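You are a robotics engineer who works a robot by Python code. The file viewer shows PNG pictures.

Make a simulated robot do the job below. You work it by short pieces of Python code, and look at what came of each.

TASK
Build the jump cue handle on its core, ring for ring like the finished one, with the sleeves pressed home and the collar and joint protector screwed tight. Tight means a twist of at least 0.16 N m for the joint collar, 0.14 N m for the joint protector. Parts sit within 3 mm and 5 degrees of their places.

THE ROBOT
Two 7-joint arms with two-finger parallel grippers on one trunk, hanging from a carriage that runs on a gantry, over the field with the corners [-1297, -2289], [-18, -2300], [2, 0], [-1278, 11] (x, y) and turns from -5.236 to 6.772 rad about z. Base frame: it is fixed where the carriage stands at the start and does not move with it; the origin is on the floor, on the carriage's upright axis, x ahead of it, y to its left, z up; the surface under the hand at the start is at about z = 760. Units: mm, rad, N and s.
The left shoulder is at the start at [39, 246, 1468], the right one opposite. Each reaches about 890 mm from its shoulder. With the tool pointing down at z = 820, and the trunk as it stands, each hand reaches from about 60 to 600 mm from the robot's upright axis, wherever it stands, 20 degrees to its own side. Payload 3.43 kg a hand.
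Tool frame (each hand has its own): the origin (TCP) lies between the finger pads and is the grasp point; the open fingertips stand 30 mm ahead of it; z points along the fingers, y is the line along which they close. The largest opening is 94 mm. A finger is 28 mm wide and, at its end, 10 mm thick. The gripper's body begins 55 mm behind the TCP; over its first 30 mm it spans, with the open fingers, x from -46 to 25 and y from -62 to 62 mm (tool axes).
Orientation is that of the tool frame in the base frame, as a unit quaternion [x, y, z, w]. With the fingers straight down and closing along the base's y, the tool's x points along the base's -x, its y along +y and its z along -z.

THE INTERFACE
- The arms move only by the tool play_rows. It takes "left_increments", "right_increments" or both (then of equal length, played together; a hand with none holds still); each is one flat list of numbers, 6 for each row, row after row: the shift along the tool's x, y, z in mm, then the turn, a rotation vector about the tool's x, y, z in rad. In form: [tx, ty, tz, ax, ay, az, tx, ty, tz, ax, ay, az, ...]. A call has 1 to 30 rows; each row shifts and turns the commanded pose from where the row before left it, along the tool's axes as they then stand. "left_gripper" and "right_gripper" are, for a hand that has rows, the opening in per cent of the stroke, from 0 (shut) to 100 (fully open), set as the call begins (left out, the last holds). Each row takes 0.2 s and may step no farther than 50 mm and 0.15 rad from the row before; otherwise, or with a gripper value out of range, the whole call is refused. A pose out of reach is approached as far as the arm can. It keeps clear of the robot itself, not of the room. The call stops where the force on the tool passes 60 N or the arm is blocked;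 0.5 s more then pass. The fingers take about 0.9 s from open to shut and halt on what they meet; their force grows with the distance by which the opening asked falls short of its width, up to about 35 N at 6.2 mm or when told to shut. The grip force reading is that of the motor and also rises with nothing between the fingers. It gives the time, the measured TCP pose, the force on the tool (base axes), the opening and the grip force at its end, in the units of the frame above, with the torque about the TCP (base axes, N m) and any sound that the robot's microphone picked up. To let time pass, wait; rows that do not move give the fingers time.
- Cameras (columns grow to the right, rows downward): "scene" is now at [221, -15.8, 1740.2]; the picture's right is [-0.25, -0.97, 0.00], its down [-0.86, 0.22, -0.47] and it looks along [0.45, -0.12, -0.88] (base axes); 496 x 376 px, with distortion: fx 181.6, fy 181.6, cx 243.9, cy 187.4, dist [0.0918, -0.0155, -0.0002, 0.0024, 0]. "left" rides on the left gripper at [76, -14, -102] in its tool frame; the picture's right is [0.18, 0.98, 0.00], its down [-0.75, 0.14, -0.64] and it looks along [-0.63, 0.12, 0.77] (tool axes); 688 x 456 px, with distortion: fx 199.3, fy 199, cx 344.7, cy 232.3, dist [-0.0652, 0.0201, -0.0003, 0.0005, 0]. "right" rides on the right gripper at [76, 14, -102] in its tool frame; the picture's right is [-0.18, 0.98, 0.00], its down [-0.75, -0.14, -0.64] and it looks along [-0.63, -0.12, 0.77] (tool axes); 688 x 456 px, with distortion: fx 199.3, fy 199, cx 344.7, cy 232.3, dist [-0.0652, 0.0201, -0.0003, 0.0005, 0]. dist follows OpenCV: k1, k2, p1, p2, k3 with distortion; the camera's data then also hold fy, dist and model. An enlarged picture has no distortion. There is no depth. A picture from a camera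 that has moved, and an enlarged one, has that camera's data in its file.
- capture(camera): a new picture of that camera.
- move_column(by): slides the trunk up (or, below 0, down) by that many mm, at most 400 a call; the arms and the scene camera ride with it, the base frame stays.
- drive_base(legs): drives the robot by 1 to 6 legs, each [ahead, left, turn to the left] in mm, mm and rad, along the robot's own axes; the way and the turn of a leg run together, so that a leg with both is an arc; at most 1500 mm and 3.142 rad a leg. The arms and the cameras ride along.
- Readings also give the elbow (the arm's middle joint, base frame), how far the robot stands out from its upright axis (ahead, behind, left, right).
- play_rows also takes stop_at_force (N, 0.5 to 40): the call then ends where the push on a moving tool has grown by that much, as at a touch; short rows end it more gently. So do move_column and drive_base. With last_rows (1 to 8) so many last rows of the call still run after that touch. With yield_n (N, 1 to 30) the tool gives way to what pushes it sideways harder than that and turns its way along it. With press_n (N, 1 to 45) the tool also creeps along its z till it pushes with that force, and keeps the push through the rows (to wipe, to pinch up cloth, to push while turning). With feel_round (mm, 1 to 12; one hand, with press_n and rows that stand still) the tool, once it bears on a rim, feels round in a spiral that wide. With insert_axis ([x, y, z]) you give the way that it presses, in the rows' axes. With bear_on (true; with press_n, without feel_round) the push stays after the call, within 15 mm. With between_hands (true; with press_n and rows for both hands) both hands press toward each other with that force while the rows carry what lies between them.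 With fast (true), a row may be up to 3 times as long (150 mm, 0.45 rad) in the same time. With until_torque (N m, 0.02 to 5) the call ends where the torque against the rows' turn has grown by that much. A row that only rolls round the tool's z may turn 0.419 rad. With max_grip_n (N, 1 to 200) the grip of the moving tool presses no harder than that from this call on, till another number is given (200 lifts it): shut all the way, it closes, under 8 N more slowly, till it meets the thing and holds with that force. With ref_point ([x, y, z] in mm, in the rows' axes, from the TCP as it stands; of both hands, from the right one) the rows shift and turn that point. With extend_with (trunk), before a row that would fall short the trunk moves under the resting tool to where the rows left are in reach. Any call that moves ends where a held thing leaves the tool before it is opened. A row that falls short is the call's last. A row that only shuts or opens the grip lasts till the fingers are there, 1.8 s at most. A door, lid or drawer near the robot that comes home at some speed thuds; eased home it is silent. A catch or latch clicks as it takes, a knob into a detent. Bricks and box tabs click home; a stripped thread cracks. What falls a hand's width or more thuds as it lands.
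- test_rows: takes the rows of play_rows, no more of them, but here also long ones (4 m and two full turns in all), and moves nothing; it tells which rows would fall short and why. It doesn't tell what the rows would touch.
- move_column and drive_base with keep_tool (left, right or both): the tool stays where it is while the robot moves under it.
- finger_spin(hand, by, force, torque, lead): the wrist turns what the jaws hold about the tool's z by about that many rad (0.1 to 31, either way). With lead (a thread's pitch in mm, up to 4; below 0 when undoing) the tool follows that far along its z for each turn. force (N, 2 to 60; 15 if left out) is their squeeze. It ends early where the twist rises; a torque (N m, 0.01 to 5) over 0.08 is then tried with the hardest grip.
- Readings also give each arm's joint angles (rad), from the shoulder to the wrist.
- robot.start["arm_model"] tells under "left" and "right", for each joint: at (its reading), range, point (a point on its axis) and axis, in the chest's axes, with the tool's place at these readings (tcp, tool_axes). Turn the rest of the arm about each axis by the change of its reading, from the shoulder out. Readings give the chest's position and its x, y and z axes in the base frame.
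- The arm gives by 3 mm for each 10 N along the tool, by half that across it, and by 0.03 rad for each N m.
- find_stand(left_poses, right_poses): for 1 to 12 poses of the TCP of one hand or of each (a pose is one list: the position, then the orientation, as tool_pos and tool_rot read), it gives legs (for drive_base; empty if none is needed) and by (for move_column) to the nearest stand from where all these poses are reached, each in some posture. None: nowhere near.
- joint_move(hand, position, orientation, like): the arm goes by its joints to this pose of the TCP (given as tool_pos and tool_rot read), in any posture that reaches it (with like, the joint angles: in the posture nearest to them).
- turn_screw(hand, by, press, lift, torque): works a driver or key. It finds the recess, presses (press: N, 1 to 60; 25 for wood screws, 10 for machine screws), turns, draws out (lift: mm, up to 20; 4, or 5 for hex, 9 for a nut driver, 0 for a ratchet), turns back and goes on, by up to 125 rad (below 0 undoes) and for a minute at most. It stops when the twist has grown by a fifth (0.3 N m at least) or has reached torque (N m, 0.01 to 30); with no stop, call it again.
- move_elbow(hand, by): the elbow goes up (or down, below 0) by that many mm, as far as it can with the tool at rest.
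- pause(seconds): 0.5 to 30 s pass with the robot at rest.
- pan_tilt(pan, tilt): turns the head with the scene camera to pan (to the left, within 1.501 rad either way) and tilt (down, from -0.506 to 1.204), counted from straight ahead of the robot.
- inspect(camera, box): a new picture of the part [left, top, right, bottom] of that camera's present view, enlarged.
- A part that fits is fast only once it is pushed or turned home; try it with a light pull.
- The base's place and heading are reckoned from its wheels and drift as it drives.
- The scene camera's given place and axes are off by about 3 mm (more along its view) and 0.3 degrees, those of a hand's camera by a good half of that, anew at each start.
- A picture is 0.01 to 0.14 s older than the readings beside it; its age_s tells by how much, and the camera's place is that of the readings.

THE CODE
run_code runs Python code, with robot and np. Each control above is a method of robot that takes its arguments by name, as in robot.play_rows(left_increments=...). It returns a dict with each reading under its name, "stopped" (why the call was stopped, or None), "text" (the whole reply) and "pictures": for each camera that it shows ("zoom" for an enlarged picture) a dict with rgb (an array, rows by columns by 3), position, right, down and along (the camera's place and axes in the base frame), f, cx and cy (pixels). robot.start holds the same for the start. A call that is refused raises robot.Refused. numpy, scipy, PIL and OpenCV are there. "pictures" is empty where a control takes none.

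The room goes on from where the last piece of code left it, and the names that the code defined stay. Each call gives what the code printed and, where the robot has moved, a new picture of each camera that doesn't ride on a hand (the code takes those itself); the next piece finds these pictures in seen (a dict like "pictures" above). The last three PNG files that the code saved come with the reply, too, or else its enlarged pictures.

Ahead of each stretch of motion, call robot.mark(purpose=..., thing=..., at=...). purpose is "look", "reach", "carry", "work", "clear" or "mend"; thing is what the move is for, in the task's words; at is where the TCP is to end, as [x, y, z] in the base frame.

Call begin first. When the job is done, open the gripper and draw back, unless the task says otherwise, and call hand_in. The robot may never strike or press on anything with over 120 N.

Request:
begin()

```text
The code runs in /workdir/runs/start0.
time: 0.0
left_tool_pos: [559.4, 324.0, 1023.0]
left_tool_rot: [0.0, 1.0, 0.0, 0.001]
left_force: [-0.2, -0.5, -0.7]
left_torque: [0.0, -0.04, -0.02]
left_finger_gap: 94.1
left_grasp_force: 0.2
left_joint angles: [0.414, 0.061, 0.131, 1.356, 0.017, -1.773, -0.162]
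left_elbow: [204.1, 269.9, 1171.5]
right_tool_pos: [450.0, -561.0, 985.4]
right_tool_rot: [0.0, 1.0, 0.0, -0.001]
right_force: [0.1, -1.0, -0.4]
right_torque: [-0.04, 0.0, -0.01]
right_finger_gap: 94.1
right_grasp_force: 0.0
right_joint angles: [0.309, 0.229, 0.62, 1.304, -0.017, -1.686, -0.639]
right_elbow: [164.2, -340.9, 1165.4]
trunk travel left (down, up): [-781.0, 0.0]
robot x, y, heading: [-4.7, -2.0, 0.002]
stands out: [606.0, 94.0, 386.0, 622.0]
chest position: [-0.5, 0.3, 1468.8]
chest axes: [[1.0, 0.0, 0.0], [0.0, 1.0, 0.0], [0.0, 0.0, 1.0]]
head pan, tilt: [-0.25, 1.084]
at 0 s; pictures: scene
```

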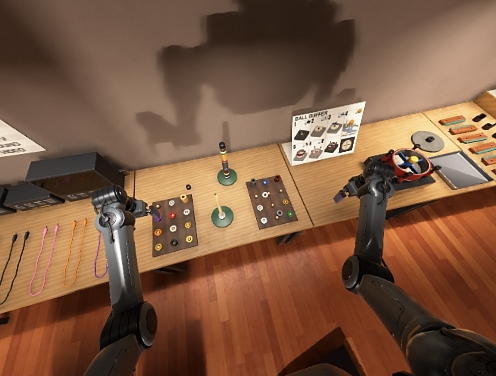

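```python
print(robot.start.keys())
print(robot.start['text'] if 'text' in robot.start else '')
print(robot.start['arm_model'])
from PIL import Image
import cv2
def save(p,name,scale=1):
    im=Image.fromarray(p['rgb'].astype(np.uint8))
    if scale!=1: im=im.resize((int(im.width*scale),int(im.height*scale)),Image.LANCZOS)
    im.save(name)
r=robot.inspect(camera='scene',box=[140,130,310,270])
print(r['text']); print({k:v for k,v in r['pictures']['zoom'].items() if k!='rgb'}, r['pictures']['zoom']['rgb'].shape)
save(r['pictures']['zoom'],'z0.png')
r=robot.capture(camera='left'); save(r['pictures']['left'],'l0.png')
r=robot.capture(camera='right'); save(r['pictures']['right'],'r0.png')
```

```text
dict_keys(['stopped', 'text', 'time', 'left_tool_pos', 'left_tool_rot', 'left_force', 'left_torque', 'left_finger_gap', 'left_grasp_force', 'left_joint angles', 'left_elbow', 'right_tool_pos', 'right_tool_rot', 'right_force', 'right_torque', 'right_finger_gap', 'right_grasp_force', 'right_joint angles', 'right_elbow', 'trunk travel left (down, up)', 'robot x, y, heading', 'stands out', 'chest position', 'chest axes', 'head pan, tilt', 'pictures', 'arm_model'])
time: 0.0
left_tool_pos: [559.4, 324.0, 1023.0]
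left_tool_rot: [0.0, 1.0, 0.0, 0.001]
left_force: [-0.2, -0.5, -0.7]
left_torque: [0.0, -0.04, -0.02]
left_finger_gap: 94.1
left_grasp_force: 0.2
left_joint angles: [0.414, 0.061, 0.131, 1.356, 0.017, -1.773, -0.162]
left_elbow: [204.1, 269.9, 1171.5]
right_tool_pos: [450.0, -561.0, 985.4]
right_tool_rot: [0.0, 1.0, 0.0, -0.001]
right_force: [0.1, -1.0, -0.4]
right_torque: [-0.04, 0.0, -0.01]
right_finger_gap: 94.1
right_grasp_force: 0.0
right_joint angles: [0.309, 0.229, 0.62, 1.304, -0.017, -1.686, -0.639]
right_elbow: [164.2, -340.9, 1165.4]
trunk travel left (down, up): [-781.0, 0.0]
robot x, y, heading: [-4.7, -2.0, 0.002]
stands out: [606.0, 94.0, 386.0, 622.0]
chest position: [-0.5, 0.3, 1468.8]
chest axes: [[1.0, 0.0, 0.0], [0.0, 1.0, 0.0], [0.0, 0.0, 1.0]]
head pan, tilt: [-0.25, 1.084]
{'left': {'at': [0.41382, 0.06196, 0.1309, 1.35542, 0.01815, -1.77343, -0.16249], 'range': [[-1.15192, 2.96706], [-0.40143, 2.56563], [-2.56563, 2.56563], [0.03491, 2.51327], [-1.46608, 1.46608], [-2.00713, 2.00713], [-3.00197, 3.00197]], 'point': [[40.0, 173.2, 0.0], [40.0, 246.2, 0.0], [80.8, 252.5, -92.9], [204.2, 271.2, -296.9], [484.8, 312.0, -270.5], [560.4, 324.4, -254.8], [560.4, 324.4, -309.8]], 'axis': [[0.0, -1.0, 0.0], [0.9156, 0.0, 0.402], [-0.4013, -0.0619, 0.9139], [0.1442, -0.9895, -0.0037], [-0.1987, -0.0326, 0.9795], [0.1618, -0.9868, 0.0], [-0.0001, 0.0, 1.0]], 'slides': [False, False, False, False, False, False, False], 'tcp': [560.4, 324.4, -444.8], 'tool_axes': [[-1.0, 0.0, -0.0001], [0.0, 1.0, 0.0], [0.0001, 0.0, -1.0]]}, 'right': {'at': [0.30927, 0.22777, 0.62029, 1.30324, -0.01693, -1.68529, -0.63879], 'range': [[-1.15192, 2.96706], [-0.40143, 2.56563], [-2.56563, 2.56563], [0.03491, 2.51327], [-1.46608, 1.46608], [-2.00713, 2.00713], [-3.00197, 3.00197]],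 'point': [[40.0, -173.2, 0.0], [40.0, -246.2, 0.0], [70.1, -269.1, -94.3], [163.5, -340.4, -302.7], [389.2, -514.0, -301.4], [451.5, -560.3, -292.5], [451.5, -560.3, -347.5]], 'axis': [[0.0, -1.0, 0.0], [-0.9525, 0.0, -0.3044], [0.2966, -0.2258, -0.9279], [-0.6097, -0.7927, -0.0019], [0.0917, -0.0681, -0.9935], [-0.5962, -0.8028, 0.0], [0.0001, 0.0, -1.0]], 'slides': [False, False, False, False, False, False, False], 'tcp': [451.5, -560.3, -482.5], 'tool_axes': [[-1.0, 0.0, -0.0001], [0.0, 1.0, 0.0], [0.0001, 0.0, -1.0]]}}
2.72 times; it has an f, cx and cy of its own
{'position': array([ 221. ,  -15.8, 1740.2]), 'right': array([-0.2467, -0.9691,  0.    ]), 'down': array([-0.8565,  0.218 , -0.4679]), 'along': array([ 0.4534, -0.1154, -0.8838]), 'f': 493.9, 'cx': 297.3, 'cy': 154.4, 'age_s': 0.037} (375, 496, 3)
at 0 s; pictures: z0.png, l0.png, r0.png
```

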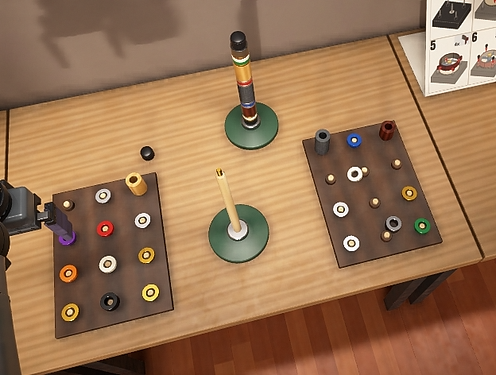

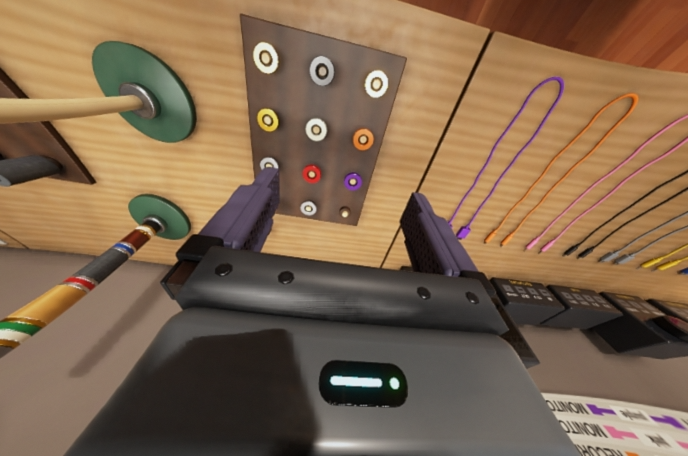

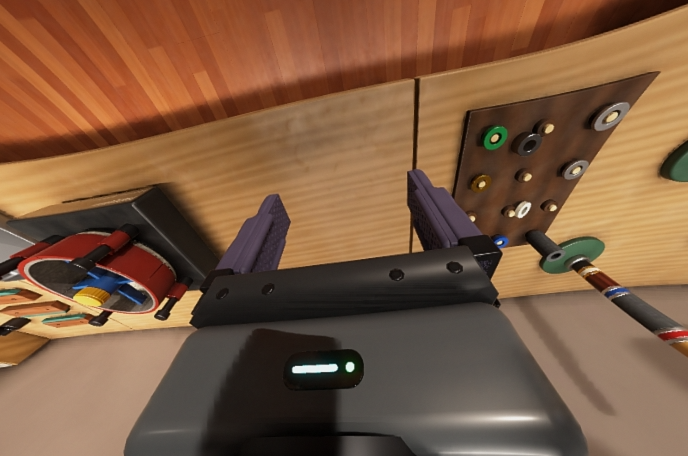

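```python
def zoom(cam,box,name=None,scale=1):
    r=robot.inspect(camera=cam,box=box)
    p=r['pictures']['zoom']
    if name: save(p,name,scale)
    return p
Z={}
Z['ref']=zoom('scene',[195,135,255,190],'a.png',2)
Z['lt']=zoom('scene',[145,180,215,260],'b.png',2)
Z['rt']=zoom('scene',[240,168,305,233],'c.png',2)
for k in Z: print(k,Z[k]['rgb'].shape,Z[k]['f'])
```

```text
ref (375, 496, 3) 1248.1
lt (375, 496, 3) 862.9
rt (375, 496, 3) 1052.9
at 0 s; pictures: a.png, b.png, c.png
```

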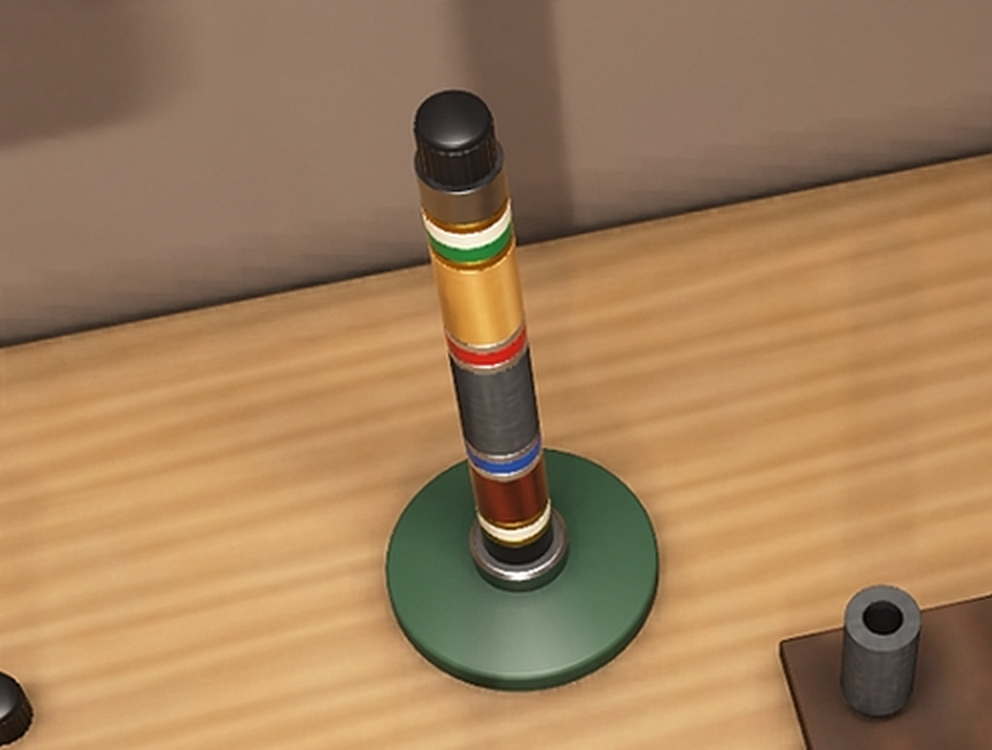

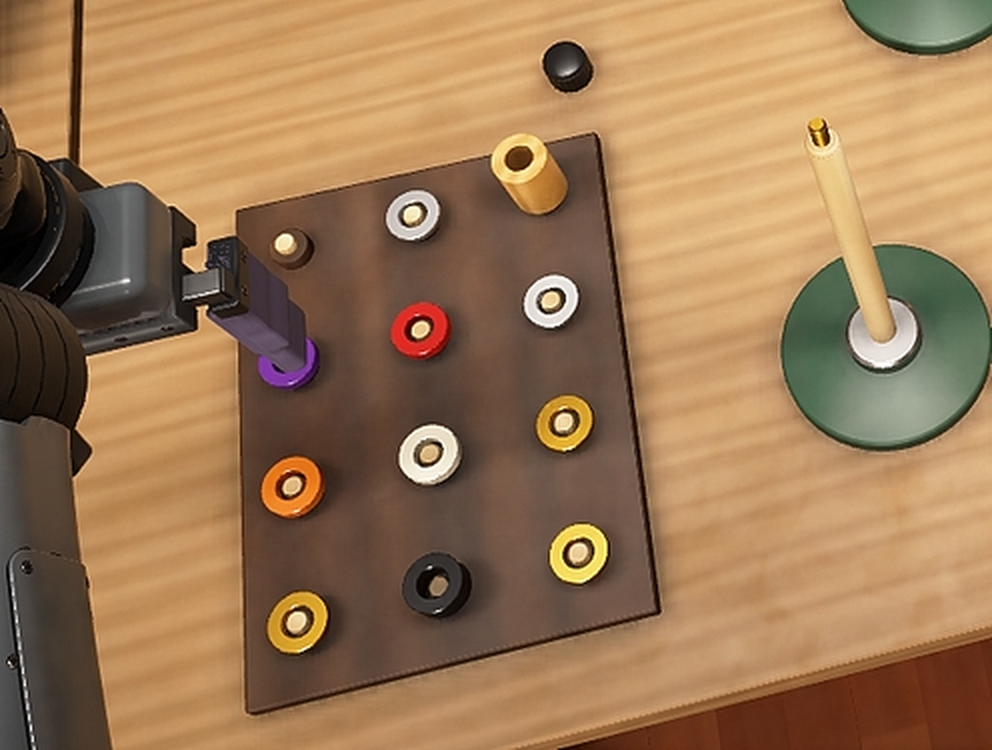

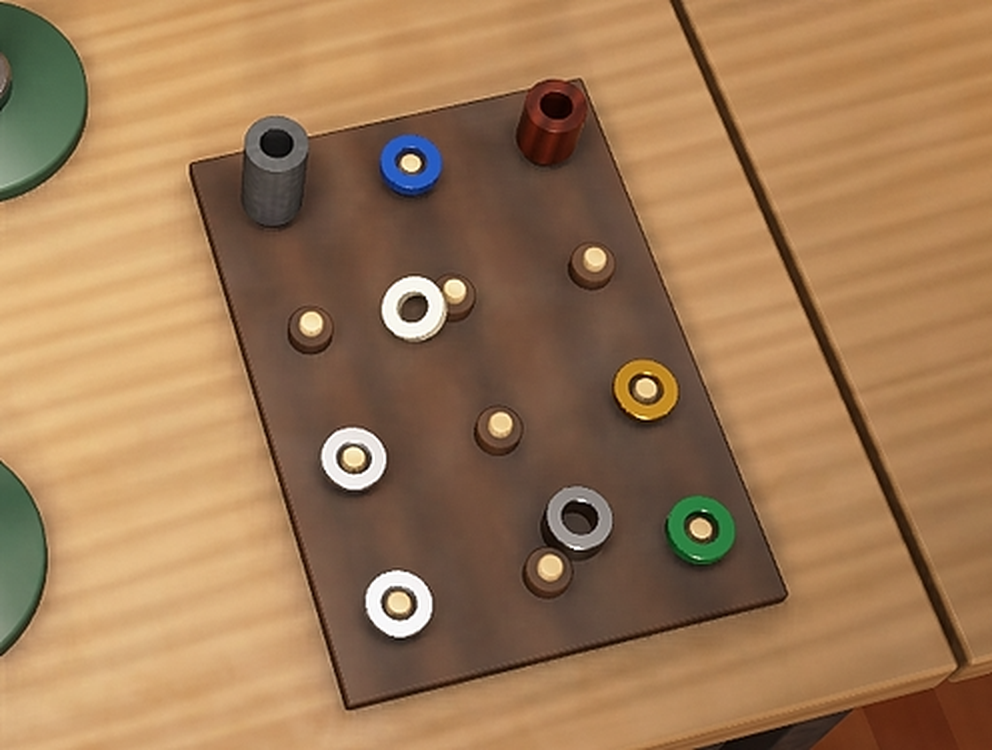

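```python
Z['ref1']=zoom('scene',[212,138,240,162],'a.png',2)
Z['ref2']=zoom('scene',[214,158,242,182],'b.png',2)
Z['refL']=zoom('left',[0,190,200,360],'c.png',2)
for k in Z: print(k,Z[k]['rgb'].shape,Z[k]['f'])
```

```text
ref (375, 496, 3) 1248.1
lt (375, 496, 3) 862.9
rt (375, 496, 3) 1052.9
ref1 (375, 496, 3) 2866.4
ref2 (375, 496, 3) 2848.4
refL (452, 688, 3) 502.6
at 0 s; pictures: a.png, b.png, c.png
```

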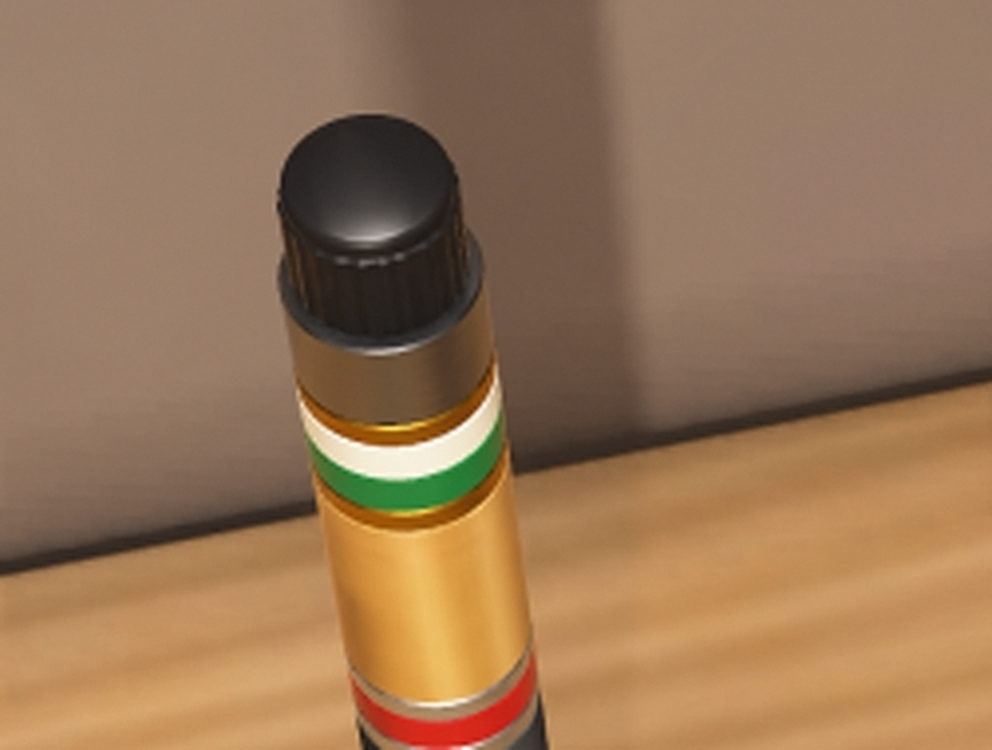

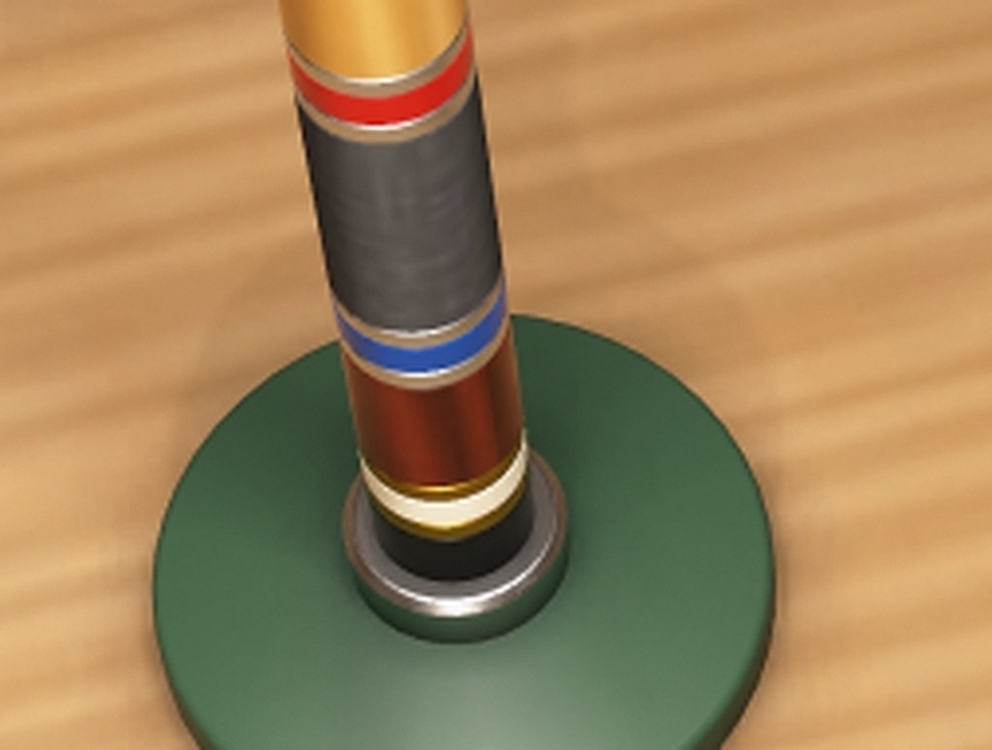

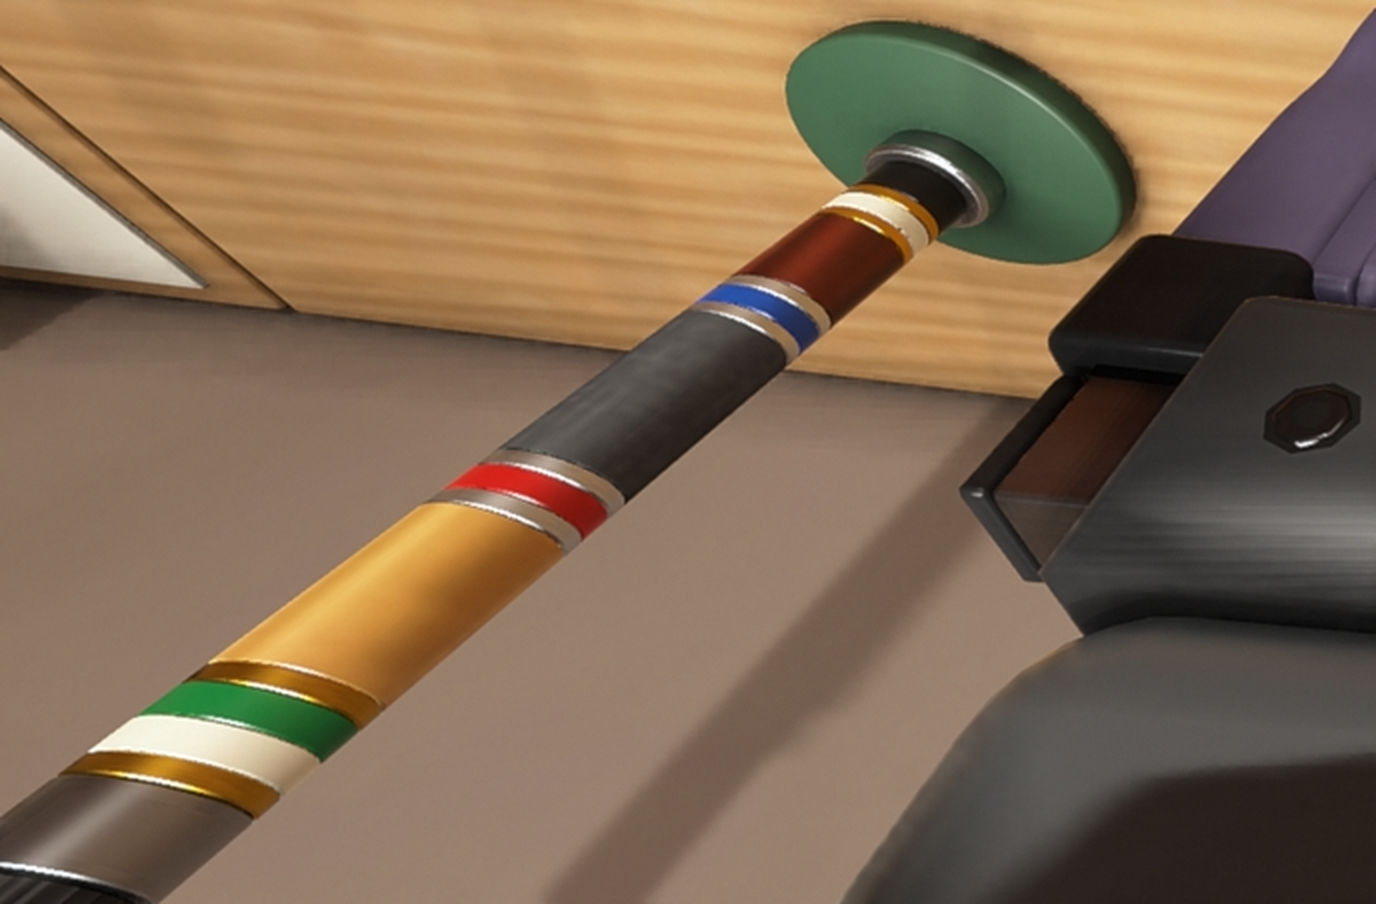

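```python
Z['core']=zoom('scene',[203,186,243,230],'a.png',2)
Z['coreL']=zoom('left',[0,30,210,160],'b.png',2)
Z['ltL']=zoom('left',[225,5,425,235],'c.png',2)
for k in Z: print(k,Z[k]['rgb'].shape,Z[k]['f'],Z[k]['cx'],Z[k]['cy'],Z[k]['position'])
```

```text
ref (375, 496, 3) 1248.1 377.0 357.0 [ 221.   -15.8 1740.2]
lt (375, 496, 3) 862.9 546.0 35.2 [ 221.   -15.8 1740.2]
rt (375, 496, 3) 1052.9 84.2 112.1 [ 221.   -15.8 1740.2]
ref1 (375, 496, 3) 2866.4 529.6 773.9 [ 221.   -15.8 1740.2]
ref2 (375, 496, 3) 2848.4 496.6 459.7 [ 221.   -15.8 1740.2]
refL (452, 688, 3) 502.6 969.1 112.5 [ 483.6  309.7 1126.2]
core (375, 496, 3) 1555.9 426.5 12.1 [ 221.   -15.8 1740.2]
coreL (452, 688, 3) 638.9 1123.7 685.2 [ 483.6  309.7 1126.2]
ltL (452, 688, 3) 371.5 382.9 447.0 [ 483.6  309.7 1126.2]
at 0 s; pictures: a.png, b.png, c.png
```

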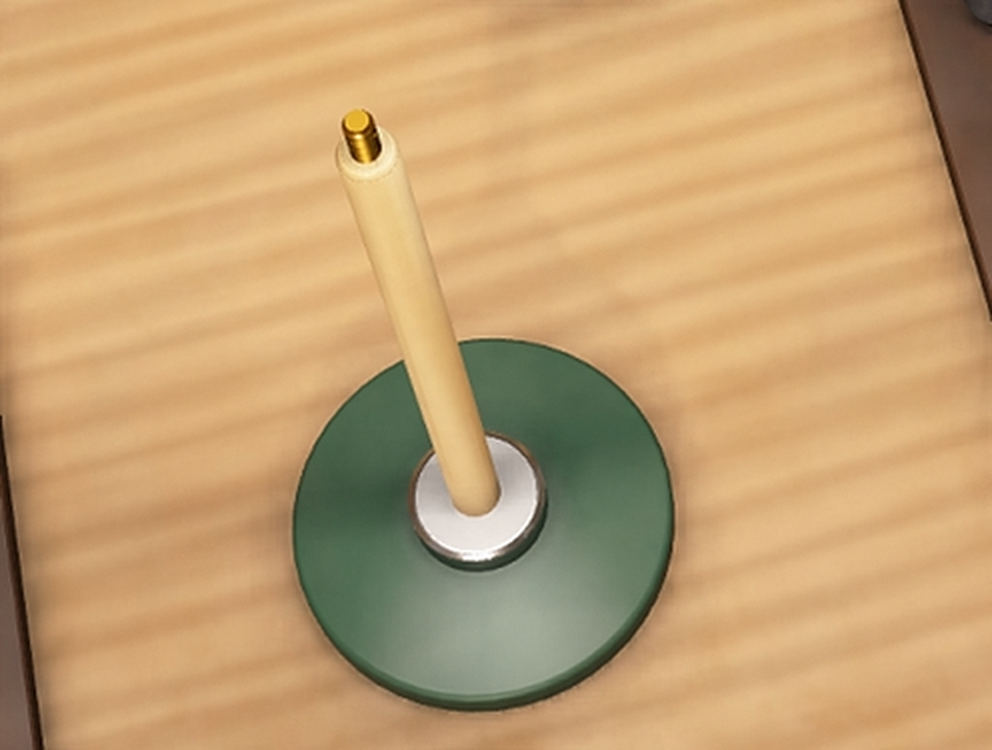

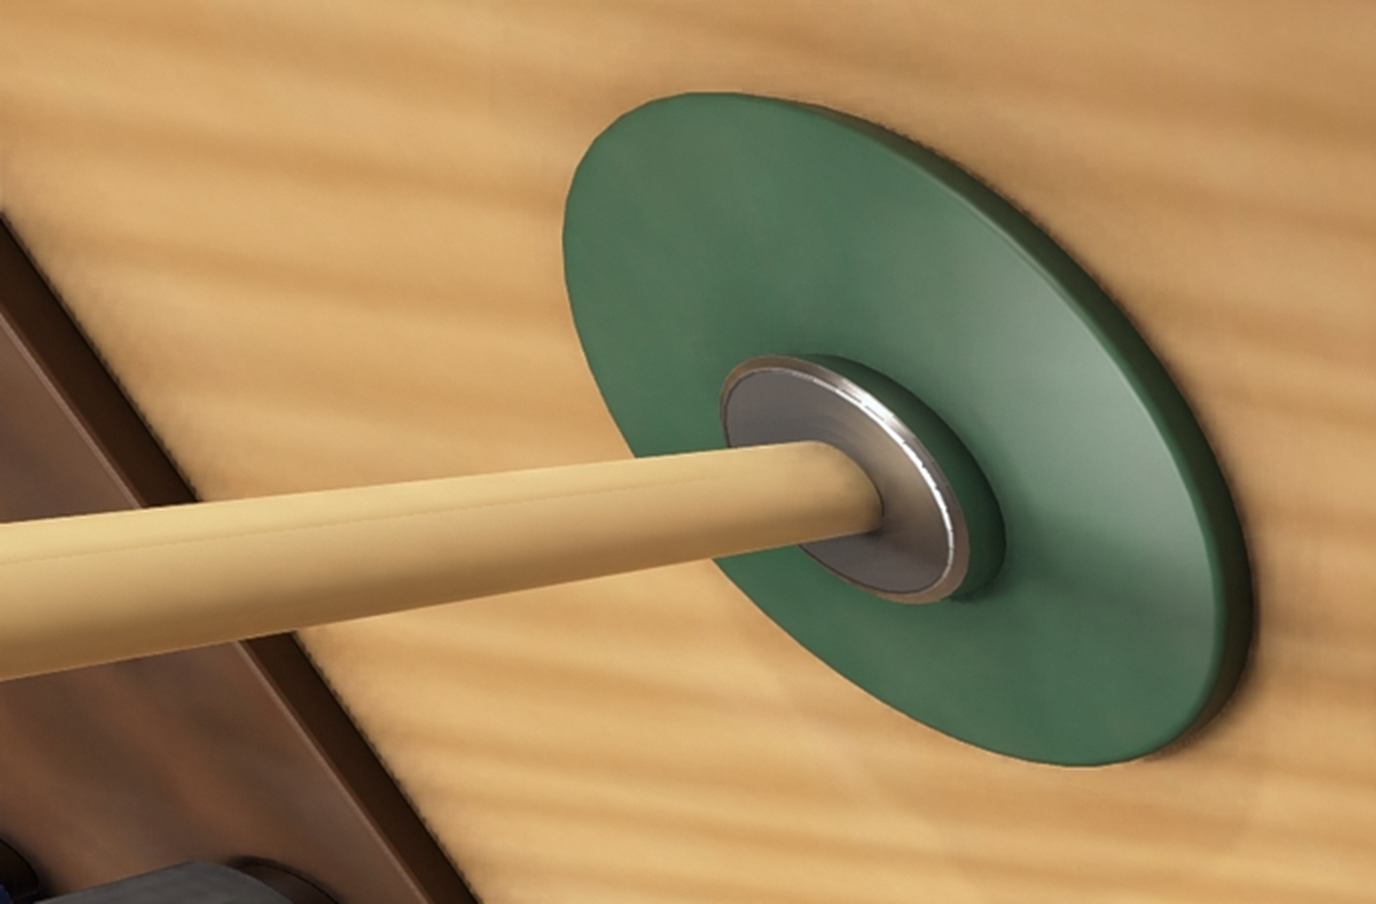

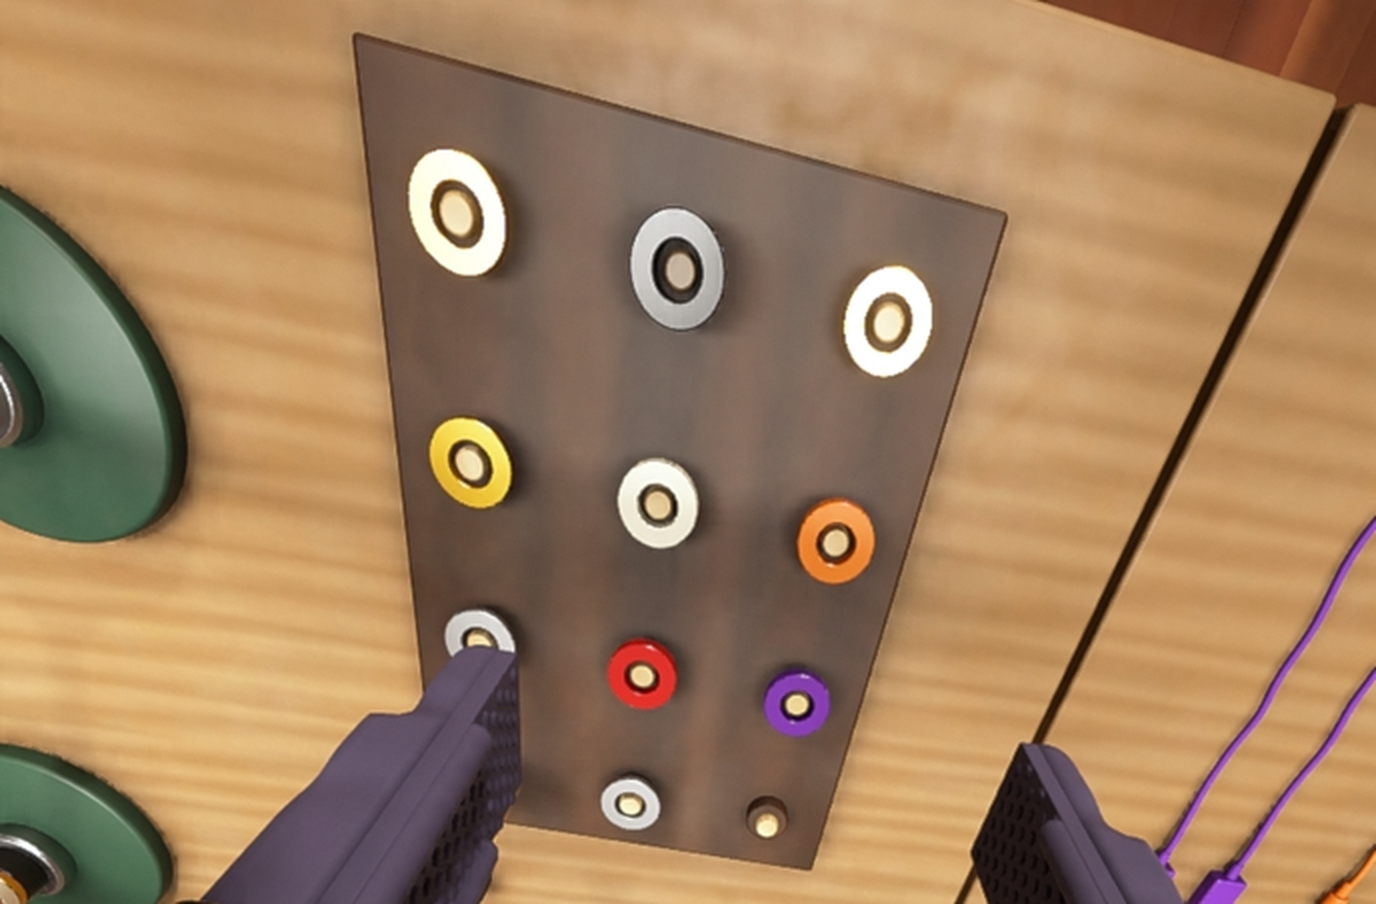

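```python
Z['rtR']=zoom('right',[450,60,670,260],'a.png',2)
Z['rtR2']=zoom('right',[470,110,570,230],'b.png',2)
Z['handL']=zoom('scene',[85,180,170,240],'c.png',2)
for k in ['rtR','rtR2','handL']: print(k,Z[k]['rgb'].shape,Z[k]['f'],Z[k]['cx'],Z[k]['cy'],Z[k]['position'])
```

```text
rtR (452, 688, 3) 428.8 -129.3 389.2 [ 373.9 -545.3 1087.4]
rtR2 (452, 688, 3) 712.6 -309.4 460.5 [ 373.9 -545.3 1087.4]
handL (375, 496, 3) 1144.1 953.2 47.9 [ 221.   -15.8 1740.2]
at 0 s; pictures: a.png, b.png, c.png
```

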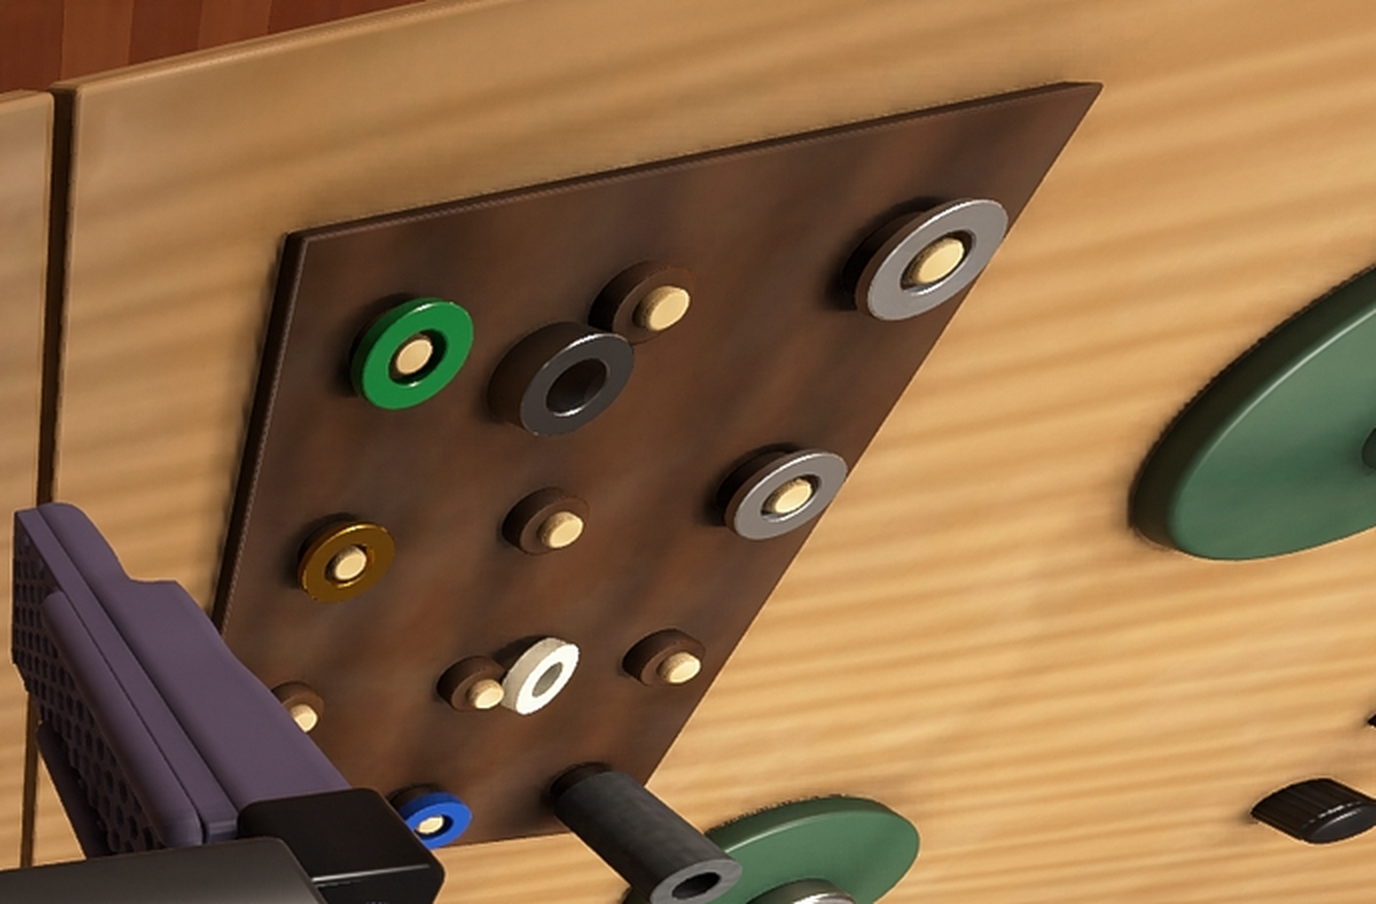

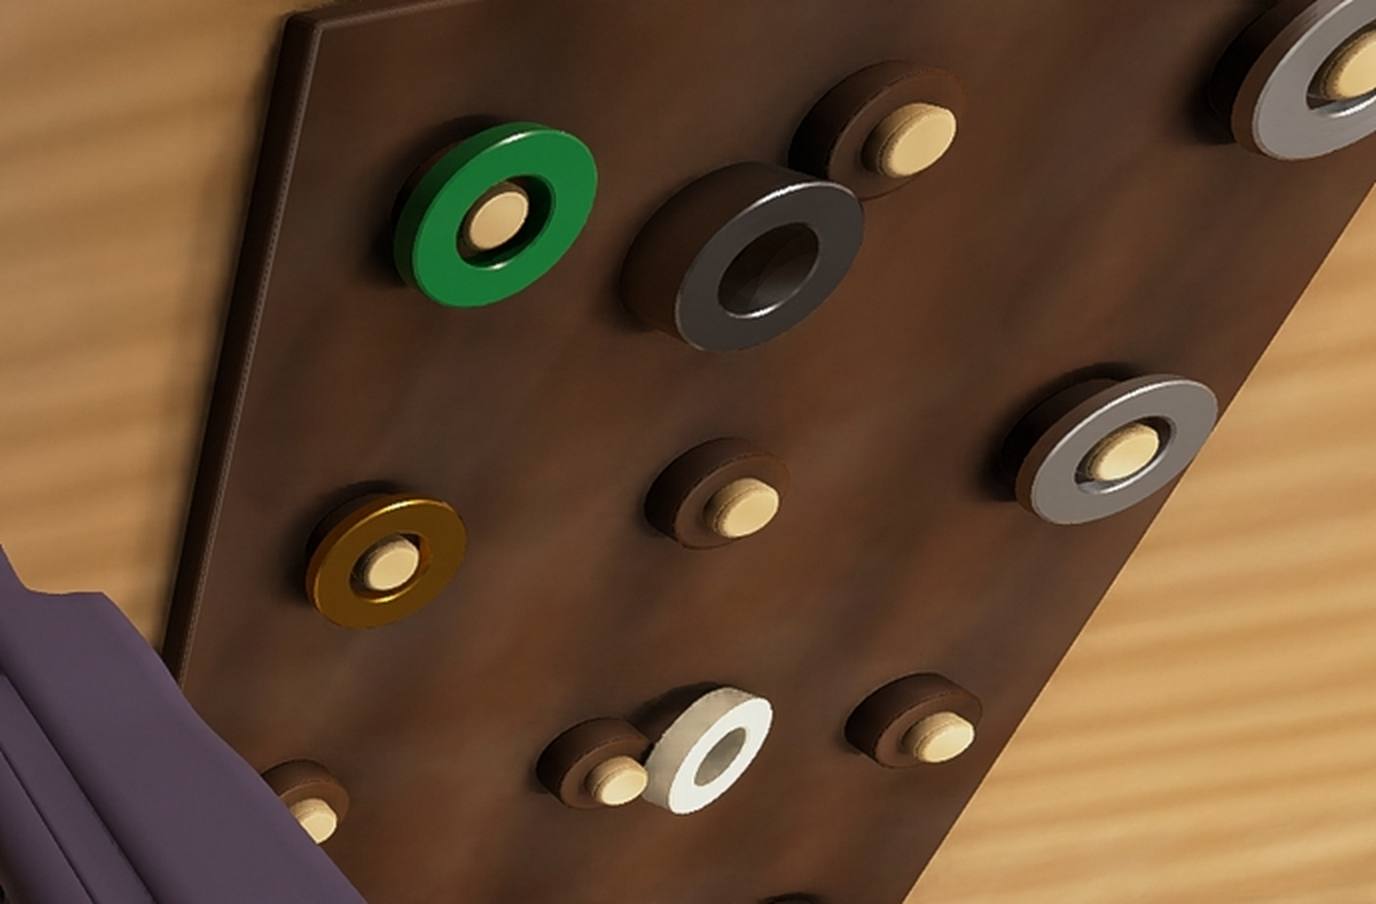

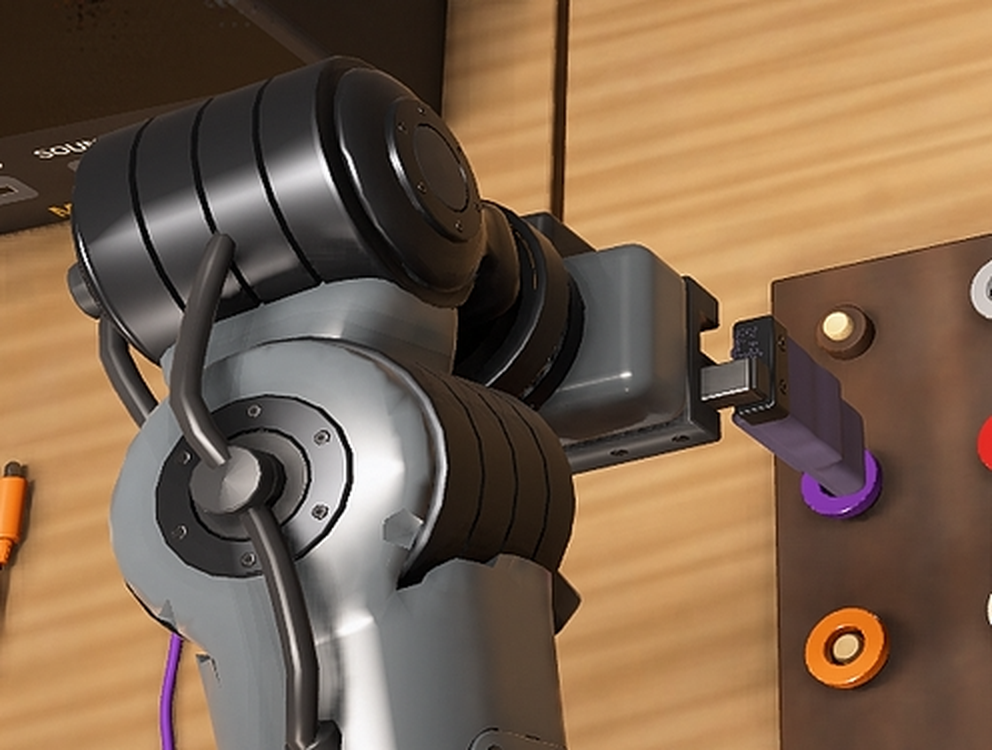

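```python
np.set_printoptions(precision=1,suppress=True,linewidth=160)
def ray(p,u,v,s=2):
    # u,v in a picture saved at scale s
    u=(u+0.5)/s-0.5; v=(v+0.5)/s-0.5
    d=np.array(p['along'])+np.array(p['right'])*(u-p['cx'])/p['f']+np.array(p['down'])*(v-p['cy'])/p['f']
    return np.array(p['position'],float), d/np.linalg.norm(d)
def tri(*rays):
    A=np.zeros((3,3));b=np.zeros(3)
    for o,d in rays:
        M=np.eye(3)-np.outer(d,d);A+=M;b+=M@o
    x=np.linalg.solve(A,b)
    return x,[round(float(np.linalg.norm(np.cross(x-o,d))),1) for o,d in rays]
def onz(r,z):
    o,d=r; return o+d*(z-o[2])/d[2]
def proj(p,X,s=2):
    X=np.asarray(X,float)-np.array(p['position'])
    zz=X@np.array(p['along'])
    u=p['cx']+p['f']*(X@np.array(p['right']))/zz; v=p['cy']+p['f']*(X@np.array(p['down']))/zz
    return np.stack([(u+0.5)*s-0.5,(v+0.5)*s-0.5],-1)
L={'brassA':((579,552),(457,212)),'black':((437,585),(680,271)),'brassB':((297,621),(889,322)),
'brassC':((565,422),(469,463)),'ivoryL':((429,453),(658,505)),'orange':((292,486),(835,541)),
'red':((420,329),(642,677)),'silverA':((552,300),(479,640)),'silverB':((413,214),(630,804)),'emptyL':((286,243),(766,824)),
'c1':((659,611),(355,35)),'c2':((247,712),(1007,215)),'c3':((237,211),(812,868))}
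for k,(a,b) in L.items(): print(k,*tri(ray(Z['lt'],*a),ray(Z['ltL'],*b)))
R={'green':((701,528),(415,354)),'pegCollar':((550,566),(665,308)),'silverC':((399,602),(939,260)),'silverD':((353,457),(794,496)),
'e1':((501,423),(563,530)),'brassD':((646,388),(348,564)),'e2':((455,290),(486,694)),'e3':((311,323),(681,668)),'blue':((411,162),(431,824)),
'collar':((579,518),(577,385)),'ivoryR':((413,307),(546,679)),'grey':((277,143),(694,885)),'c1':((346,708),(1102,85)),'c2':((787,594),(303,238))}
for k,(a,b) in R.items(): print(k,*tri(ray(Z['rt'],*a),ray(Z['rtR'],*b)))
print('core base',*tri(ray(Z['core'],477,495),ray(Z['coreL'],842,480)))
print('ref base',*tri(ray(Z['ref2'],455,530),ray(Z['refL'],925,188)))
```

```text
brassA [489.  204.3 789.2] [2.2, 2.2]
black [490.  279.5 792.1] [1.8, 1.8]
brassB [490.  354.  790.9] [2.0, 2.0]
brassC [564.1 203.4 788.2] [1.6, 1.6]
ivoryL [565.2 279.  788.3] [1.5, 1.5]
orange [565.1 353.8 788.9] [1.5, 1.5]
red [641.1 278.7 787.1] [1.0, 1.0]
silverA [638.7 202.7 786.6] [2.4, 2.4]
silverB [716.3 278.  784.7] [1.3, 1.3]
emptyL [718.1 353.9 780.7] [1.2, 1.2]
c1 [452.1 169.9 770.2] [1.9, 1.9]
c2 [453.8 387.8 775.2] [2.0, 2.0]
c3 [758.5 390.5 760.3] [0.6, 0.6]
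green [ 487.4 -345.   787.2] [1.7, 1.7]
pegCollar [ 488.2 -269.9  784.8] [1.5, 1.5]
silverC [ 488.7 -195.3  785.9] [1.5, 1.5]
silverD [ 563.7 -195.1  785.7] [1.5, 1.5]
e1 [ 563.2 -270.5  784.5] [1.6, 1.6]
brassD [ 563.1 -345.5  784.6] [1.7, 1.7]
e2 [ 638.4 -271.1  783.5] [1.4, 1.4]
e3 [ 639.  -195.6  783.4] [1.2, 1.2]
blue [ 714.2 -271.2  785.1] [1.5, 1.5]
collar [ 506.7 -290.2  788. ] [1.3, 1.3]
ivoryR [ 635.2 -248.1  782.5] [1.1, 1.1]
grey [ 714.6 -196.5  836.9] [1.0, 1.0]
c1 [ 452.2 -159.8  768.6] [0.2, 0.2]
c2 [ 450.9 -378.8  770.1] [1.8, 1.8]
core base [569.4  18.9 794.3] [2.1, 2.1]
ref base [814.8 -58.9 794.2] [0.7, 0.7]
at 0 s; pictures: none, as the robot has not moved
```

```python
def hgt(r,xy):
    o,d=r; t=((xy[0]-o[0])*d[0]+(xy[1]-o[1])*d[1])/(d[0]**2+d[1]**2); return o+t*d
cb=onz(ray(Z['core'],477,495),794.0); print(cb)
print('pin top',hgt(ray(Z['core'],357,120),cb),'core top',hgt(ray(Z['core'],366,152),cb))
# widths
def wid(p,px,X,s=2): return px/s/p['f']*((np.array(X)-p['position'])@p['along'])
print('core dia',wid(Z['core'],63,[569,19,1040]),wid(Z['core'],49,[569,19,794]),'pin',wid(Z['core'],33,[569,19,1050]),'hub',wid(Z['core'],134,[569,19,794]),'base',wid(Z['core'],380,[569,19,770]))
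print('ring od',wid(Z['rt'],68,[488,-195,786]),'id',wid(Z['rt'],34,[488,-195,786]),'ped',wid(Z['rt'],48,[563,-270,780]))
# reference: near-side boundaries seen from left camera
ref=np.array([814.8,-58.9]); o=Z['refL']['position']; u=(o[:2]-ref)/np.linalg.norm(o[:2]-ref)
near=ref+u*15
def zline(p,xy,zs): return proj(p,np.array([[xy[0],xy[1],z] for z in zs]))
im=cv2.resize(Z['refL']['rgb'].astype(np.uint8),None,fx=2,fy=2,interpolation=cv2.INTER_CUBIC)
zs=np.arange(780,1070,0.25); P=zline(Z['refL'],near,zs)
strip=np.stack([cv2.remap(im,zline(Z['refL'],ref+15*(np.cos(a)*u+np.sin(a)*np.array([-u[1],u[0]])),zs)[:,0].astype(np.float32)[None],zline(Z['refL'],ref+15*(np.cos(a)*u+np.sin(a)*np.array([-u[1],u[0]])),zs)[:,1].astype(np.float32)[None],cv2.INTER_LINEAR)[0] for a in np.linspace(-1,1,160)])
strip=np.ascontiguousarray(np.vstack([strip,255*np.ones((40,strip.shape[1],3),np.uint8)]))
for z in range(780,1070,10):
    x=int((z-780)*4); cv2.line(strip,(x,160),(x,172),(0,0,0),1); 
    if z%20==0: cv2.putText(strip,str(z),(x-15,190),0,0.45,(0,0,0),1)
Image.fromarray(strip).save('a.png')
Z['refR']=zoom('right',[560,230,688,360],'b.png',2)
Z['prot']=zoom('scene',[178,178,200,196],'c.png',2)
```

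```text
[571.7  18.7 794. ]
pin top [ 571.7   18.7 1065. ] core top [ 571.7   19.  1047.3]
core dia 15.641768275596117 15.58934480365062 pin 8.099582016839129 hub 42.632085789575164 base 123.48718272382544
ring od 31.809308538322732 id 15.904654269161366 ped 23.546902611833982
at 0 s; pictures: a.png, b.png, c.png
```

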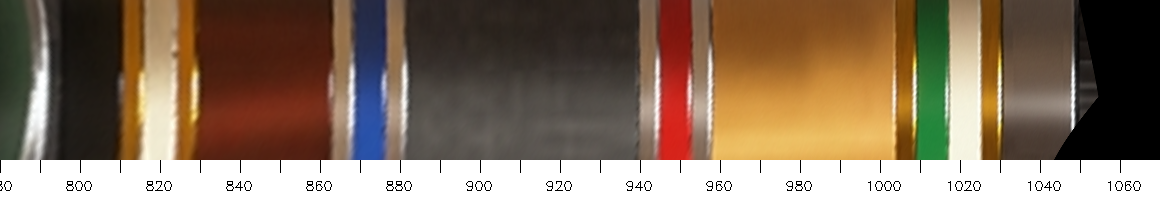

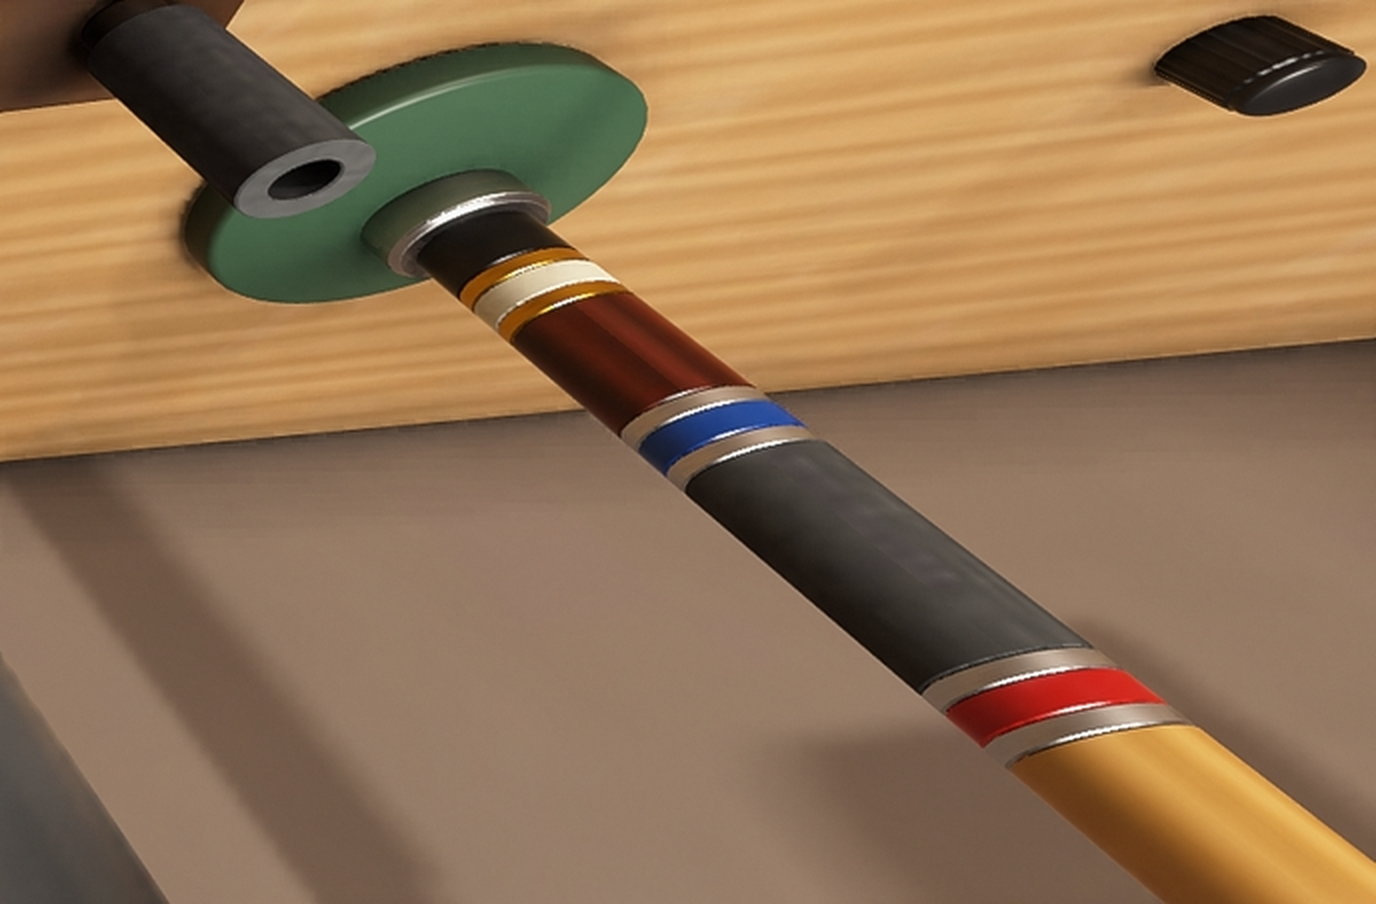

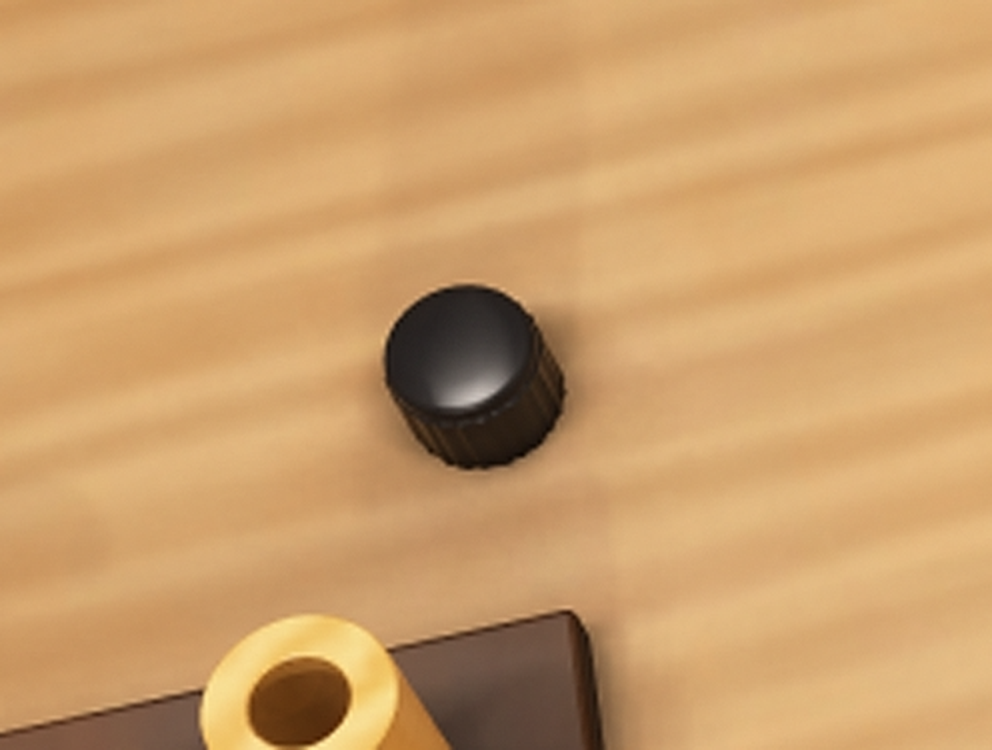

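```python
Z['handR']=zoom('scene',[325,150,410,225],'a.png',2)
Z['fingL']=zoom('left',[150,140,560,380],'b.png',2)
for k in ['handR','fingL']: print(k,Z[k]['rgb'].shape,Z[k]['f'],Z[k]['cx'],Z[k]['cy'],Z[k]['position'])
print(robot.start['pictures']['scene'].keys())
help(robot.play_rows)
```

```text
handR (375, 496, 3) 928.2 -352.8 186.9 [ 221.   -15.8 1740.2]
fingL (452, 688, 3) 316.8 327.4 179.0 [ 483.6  309.7 1126.2]
dict_keys(['position', 'right', 'down', 'along', 'f', 'cx', 'cy', 'fy', 'dist', 'model', 'age_s', 'rgb'])
Help on function call in module __main__:

call(**given)
at 0 s; pictures: a.png, b.png
```

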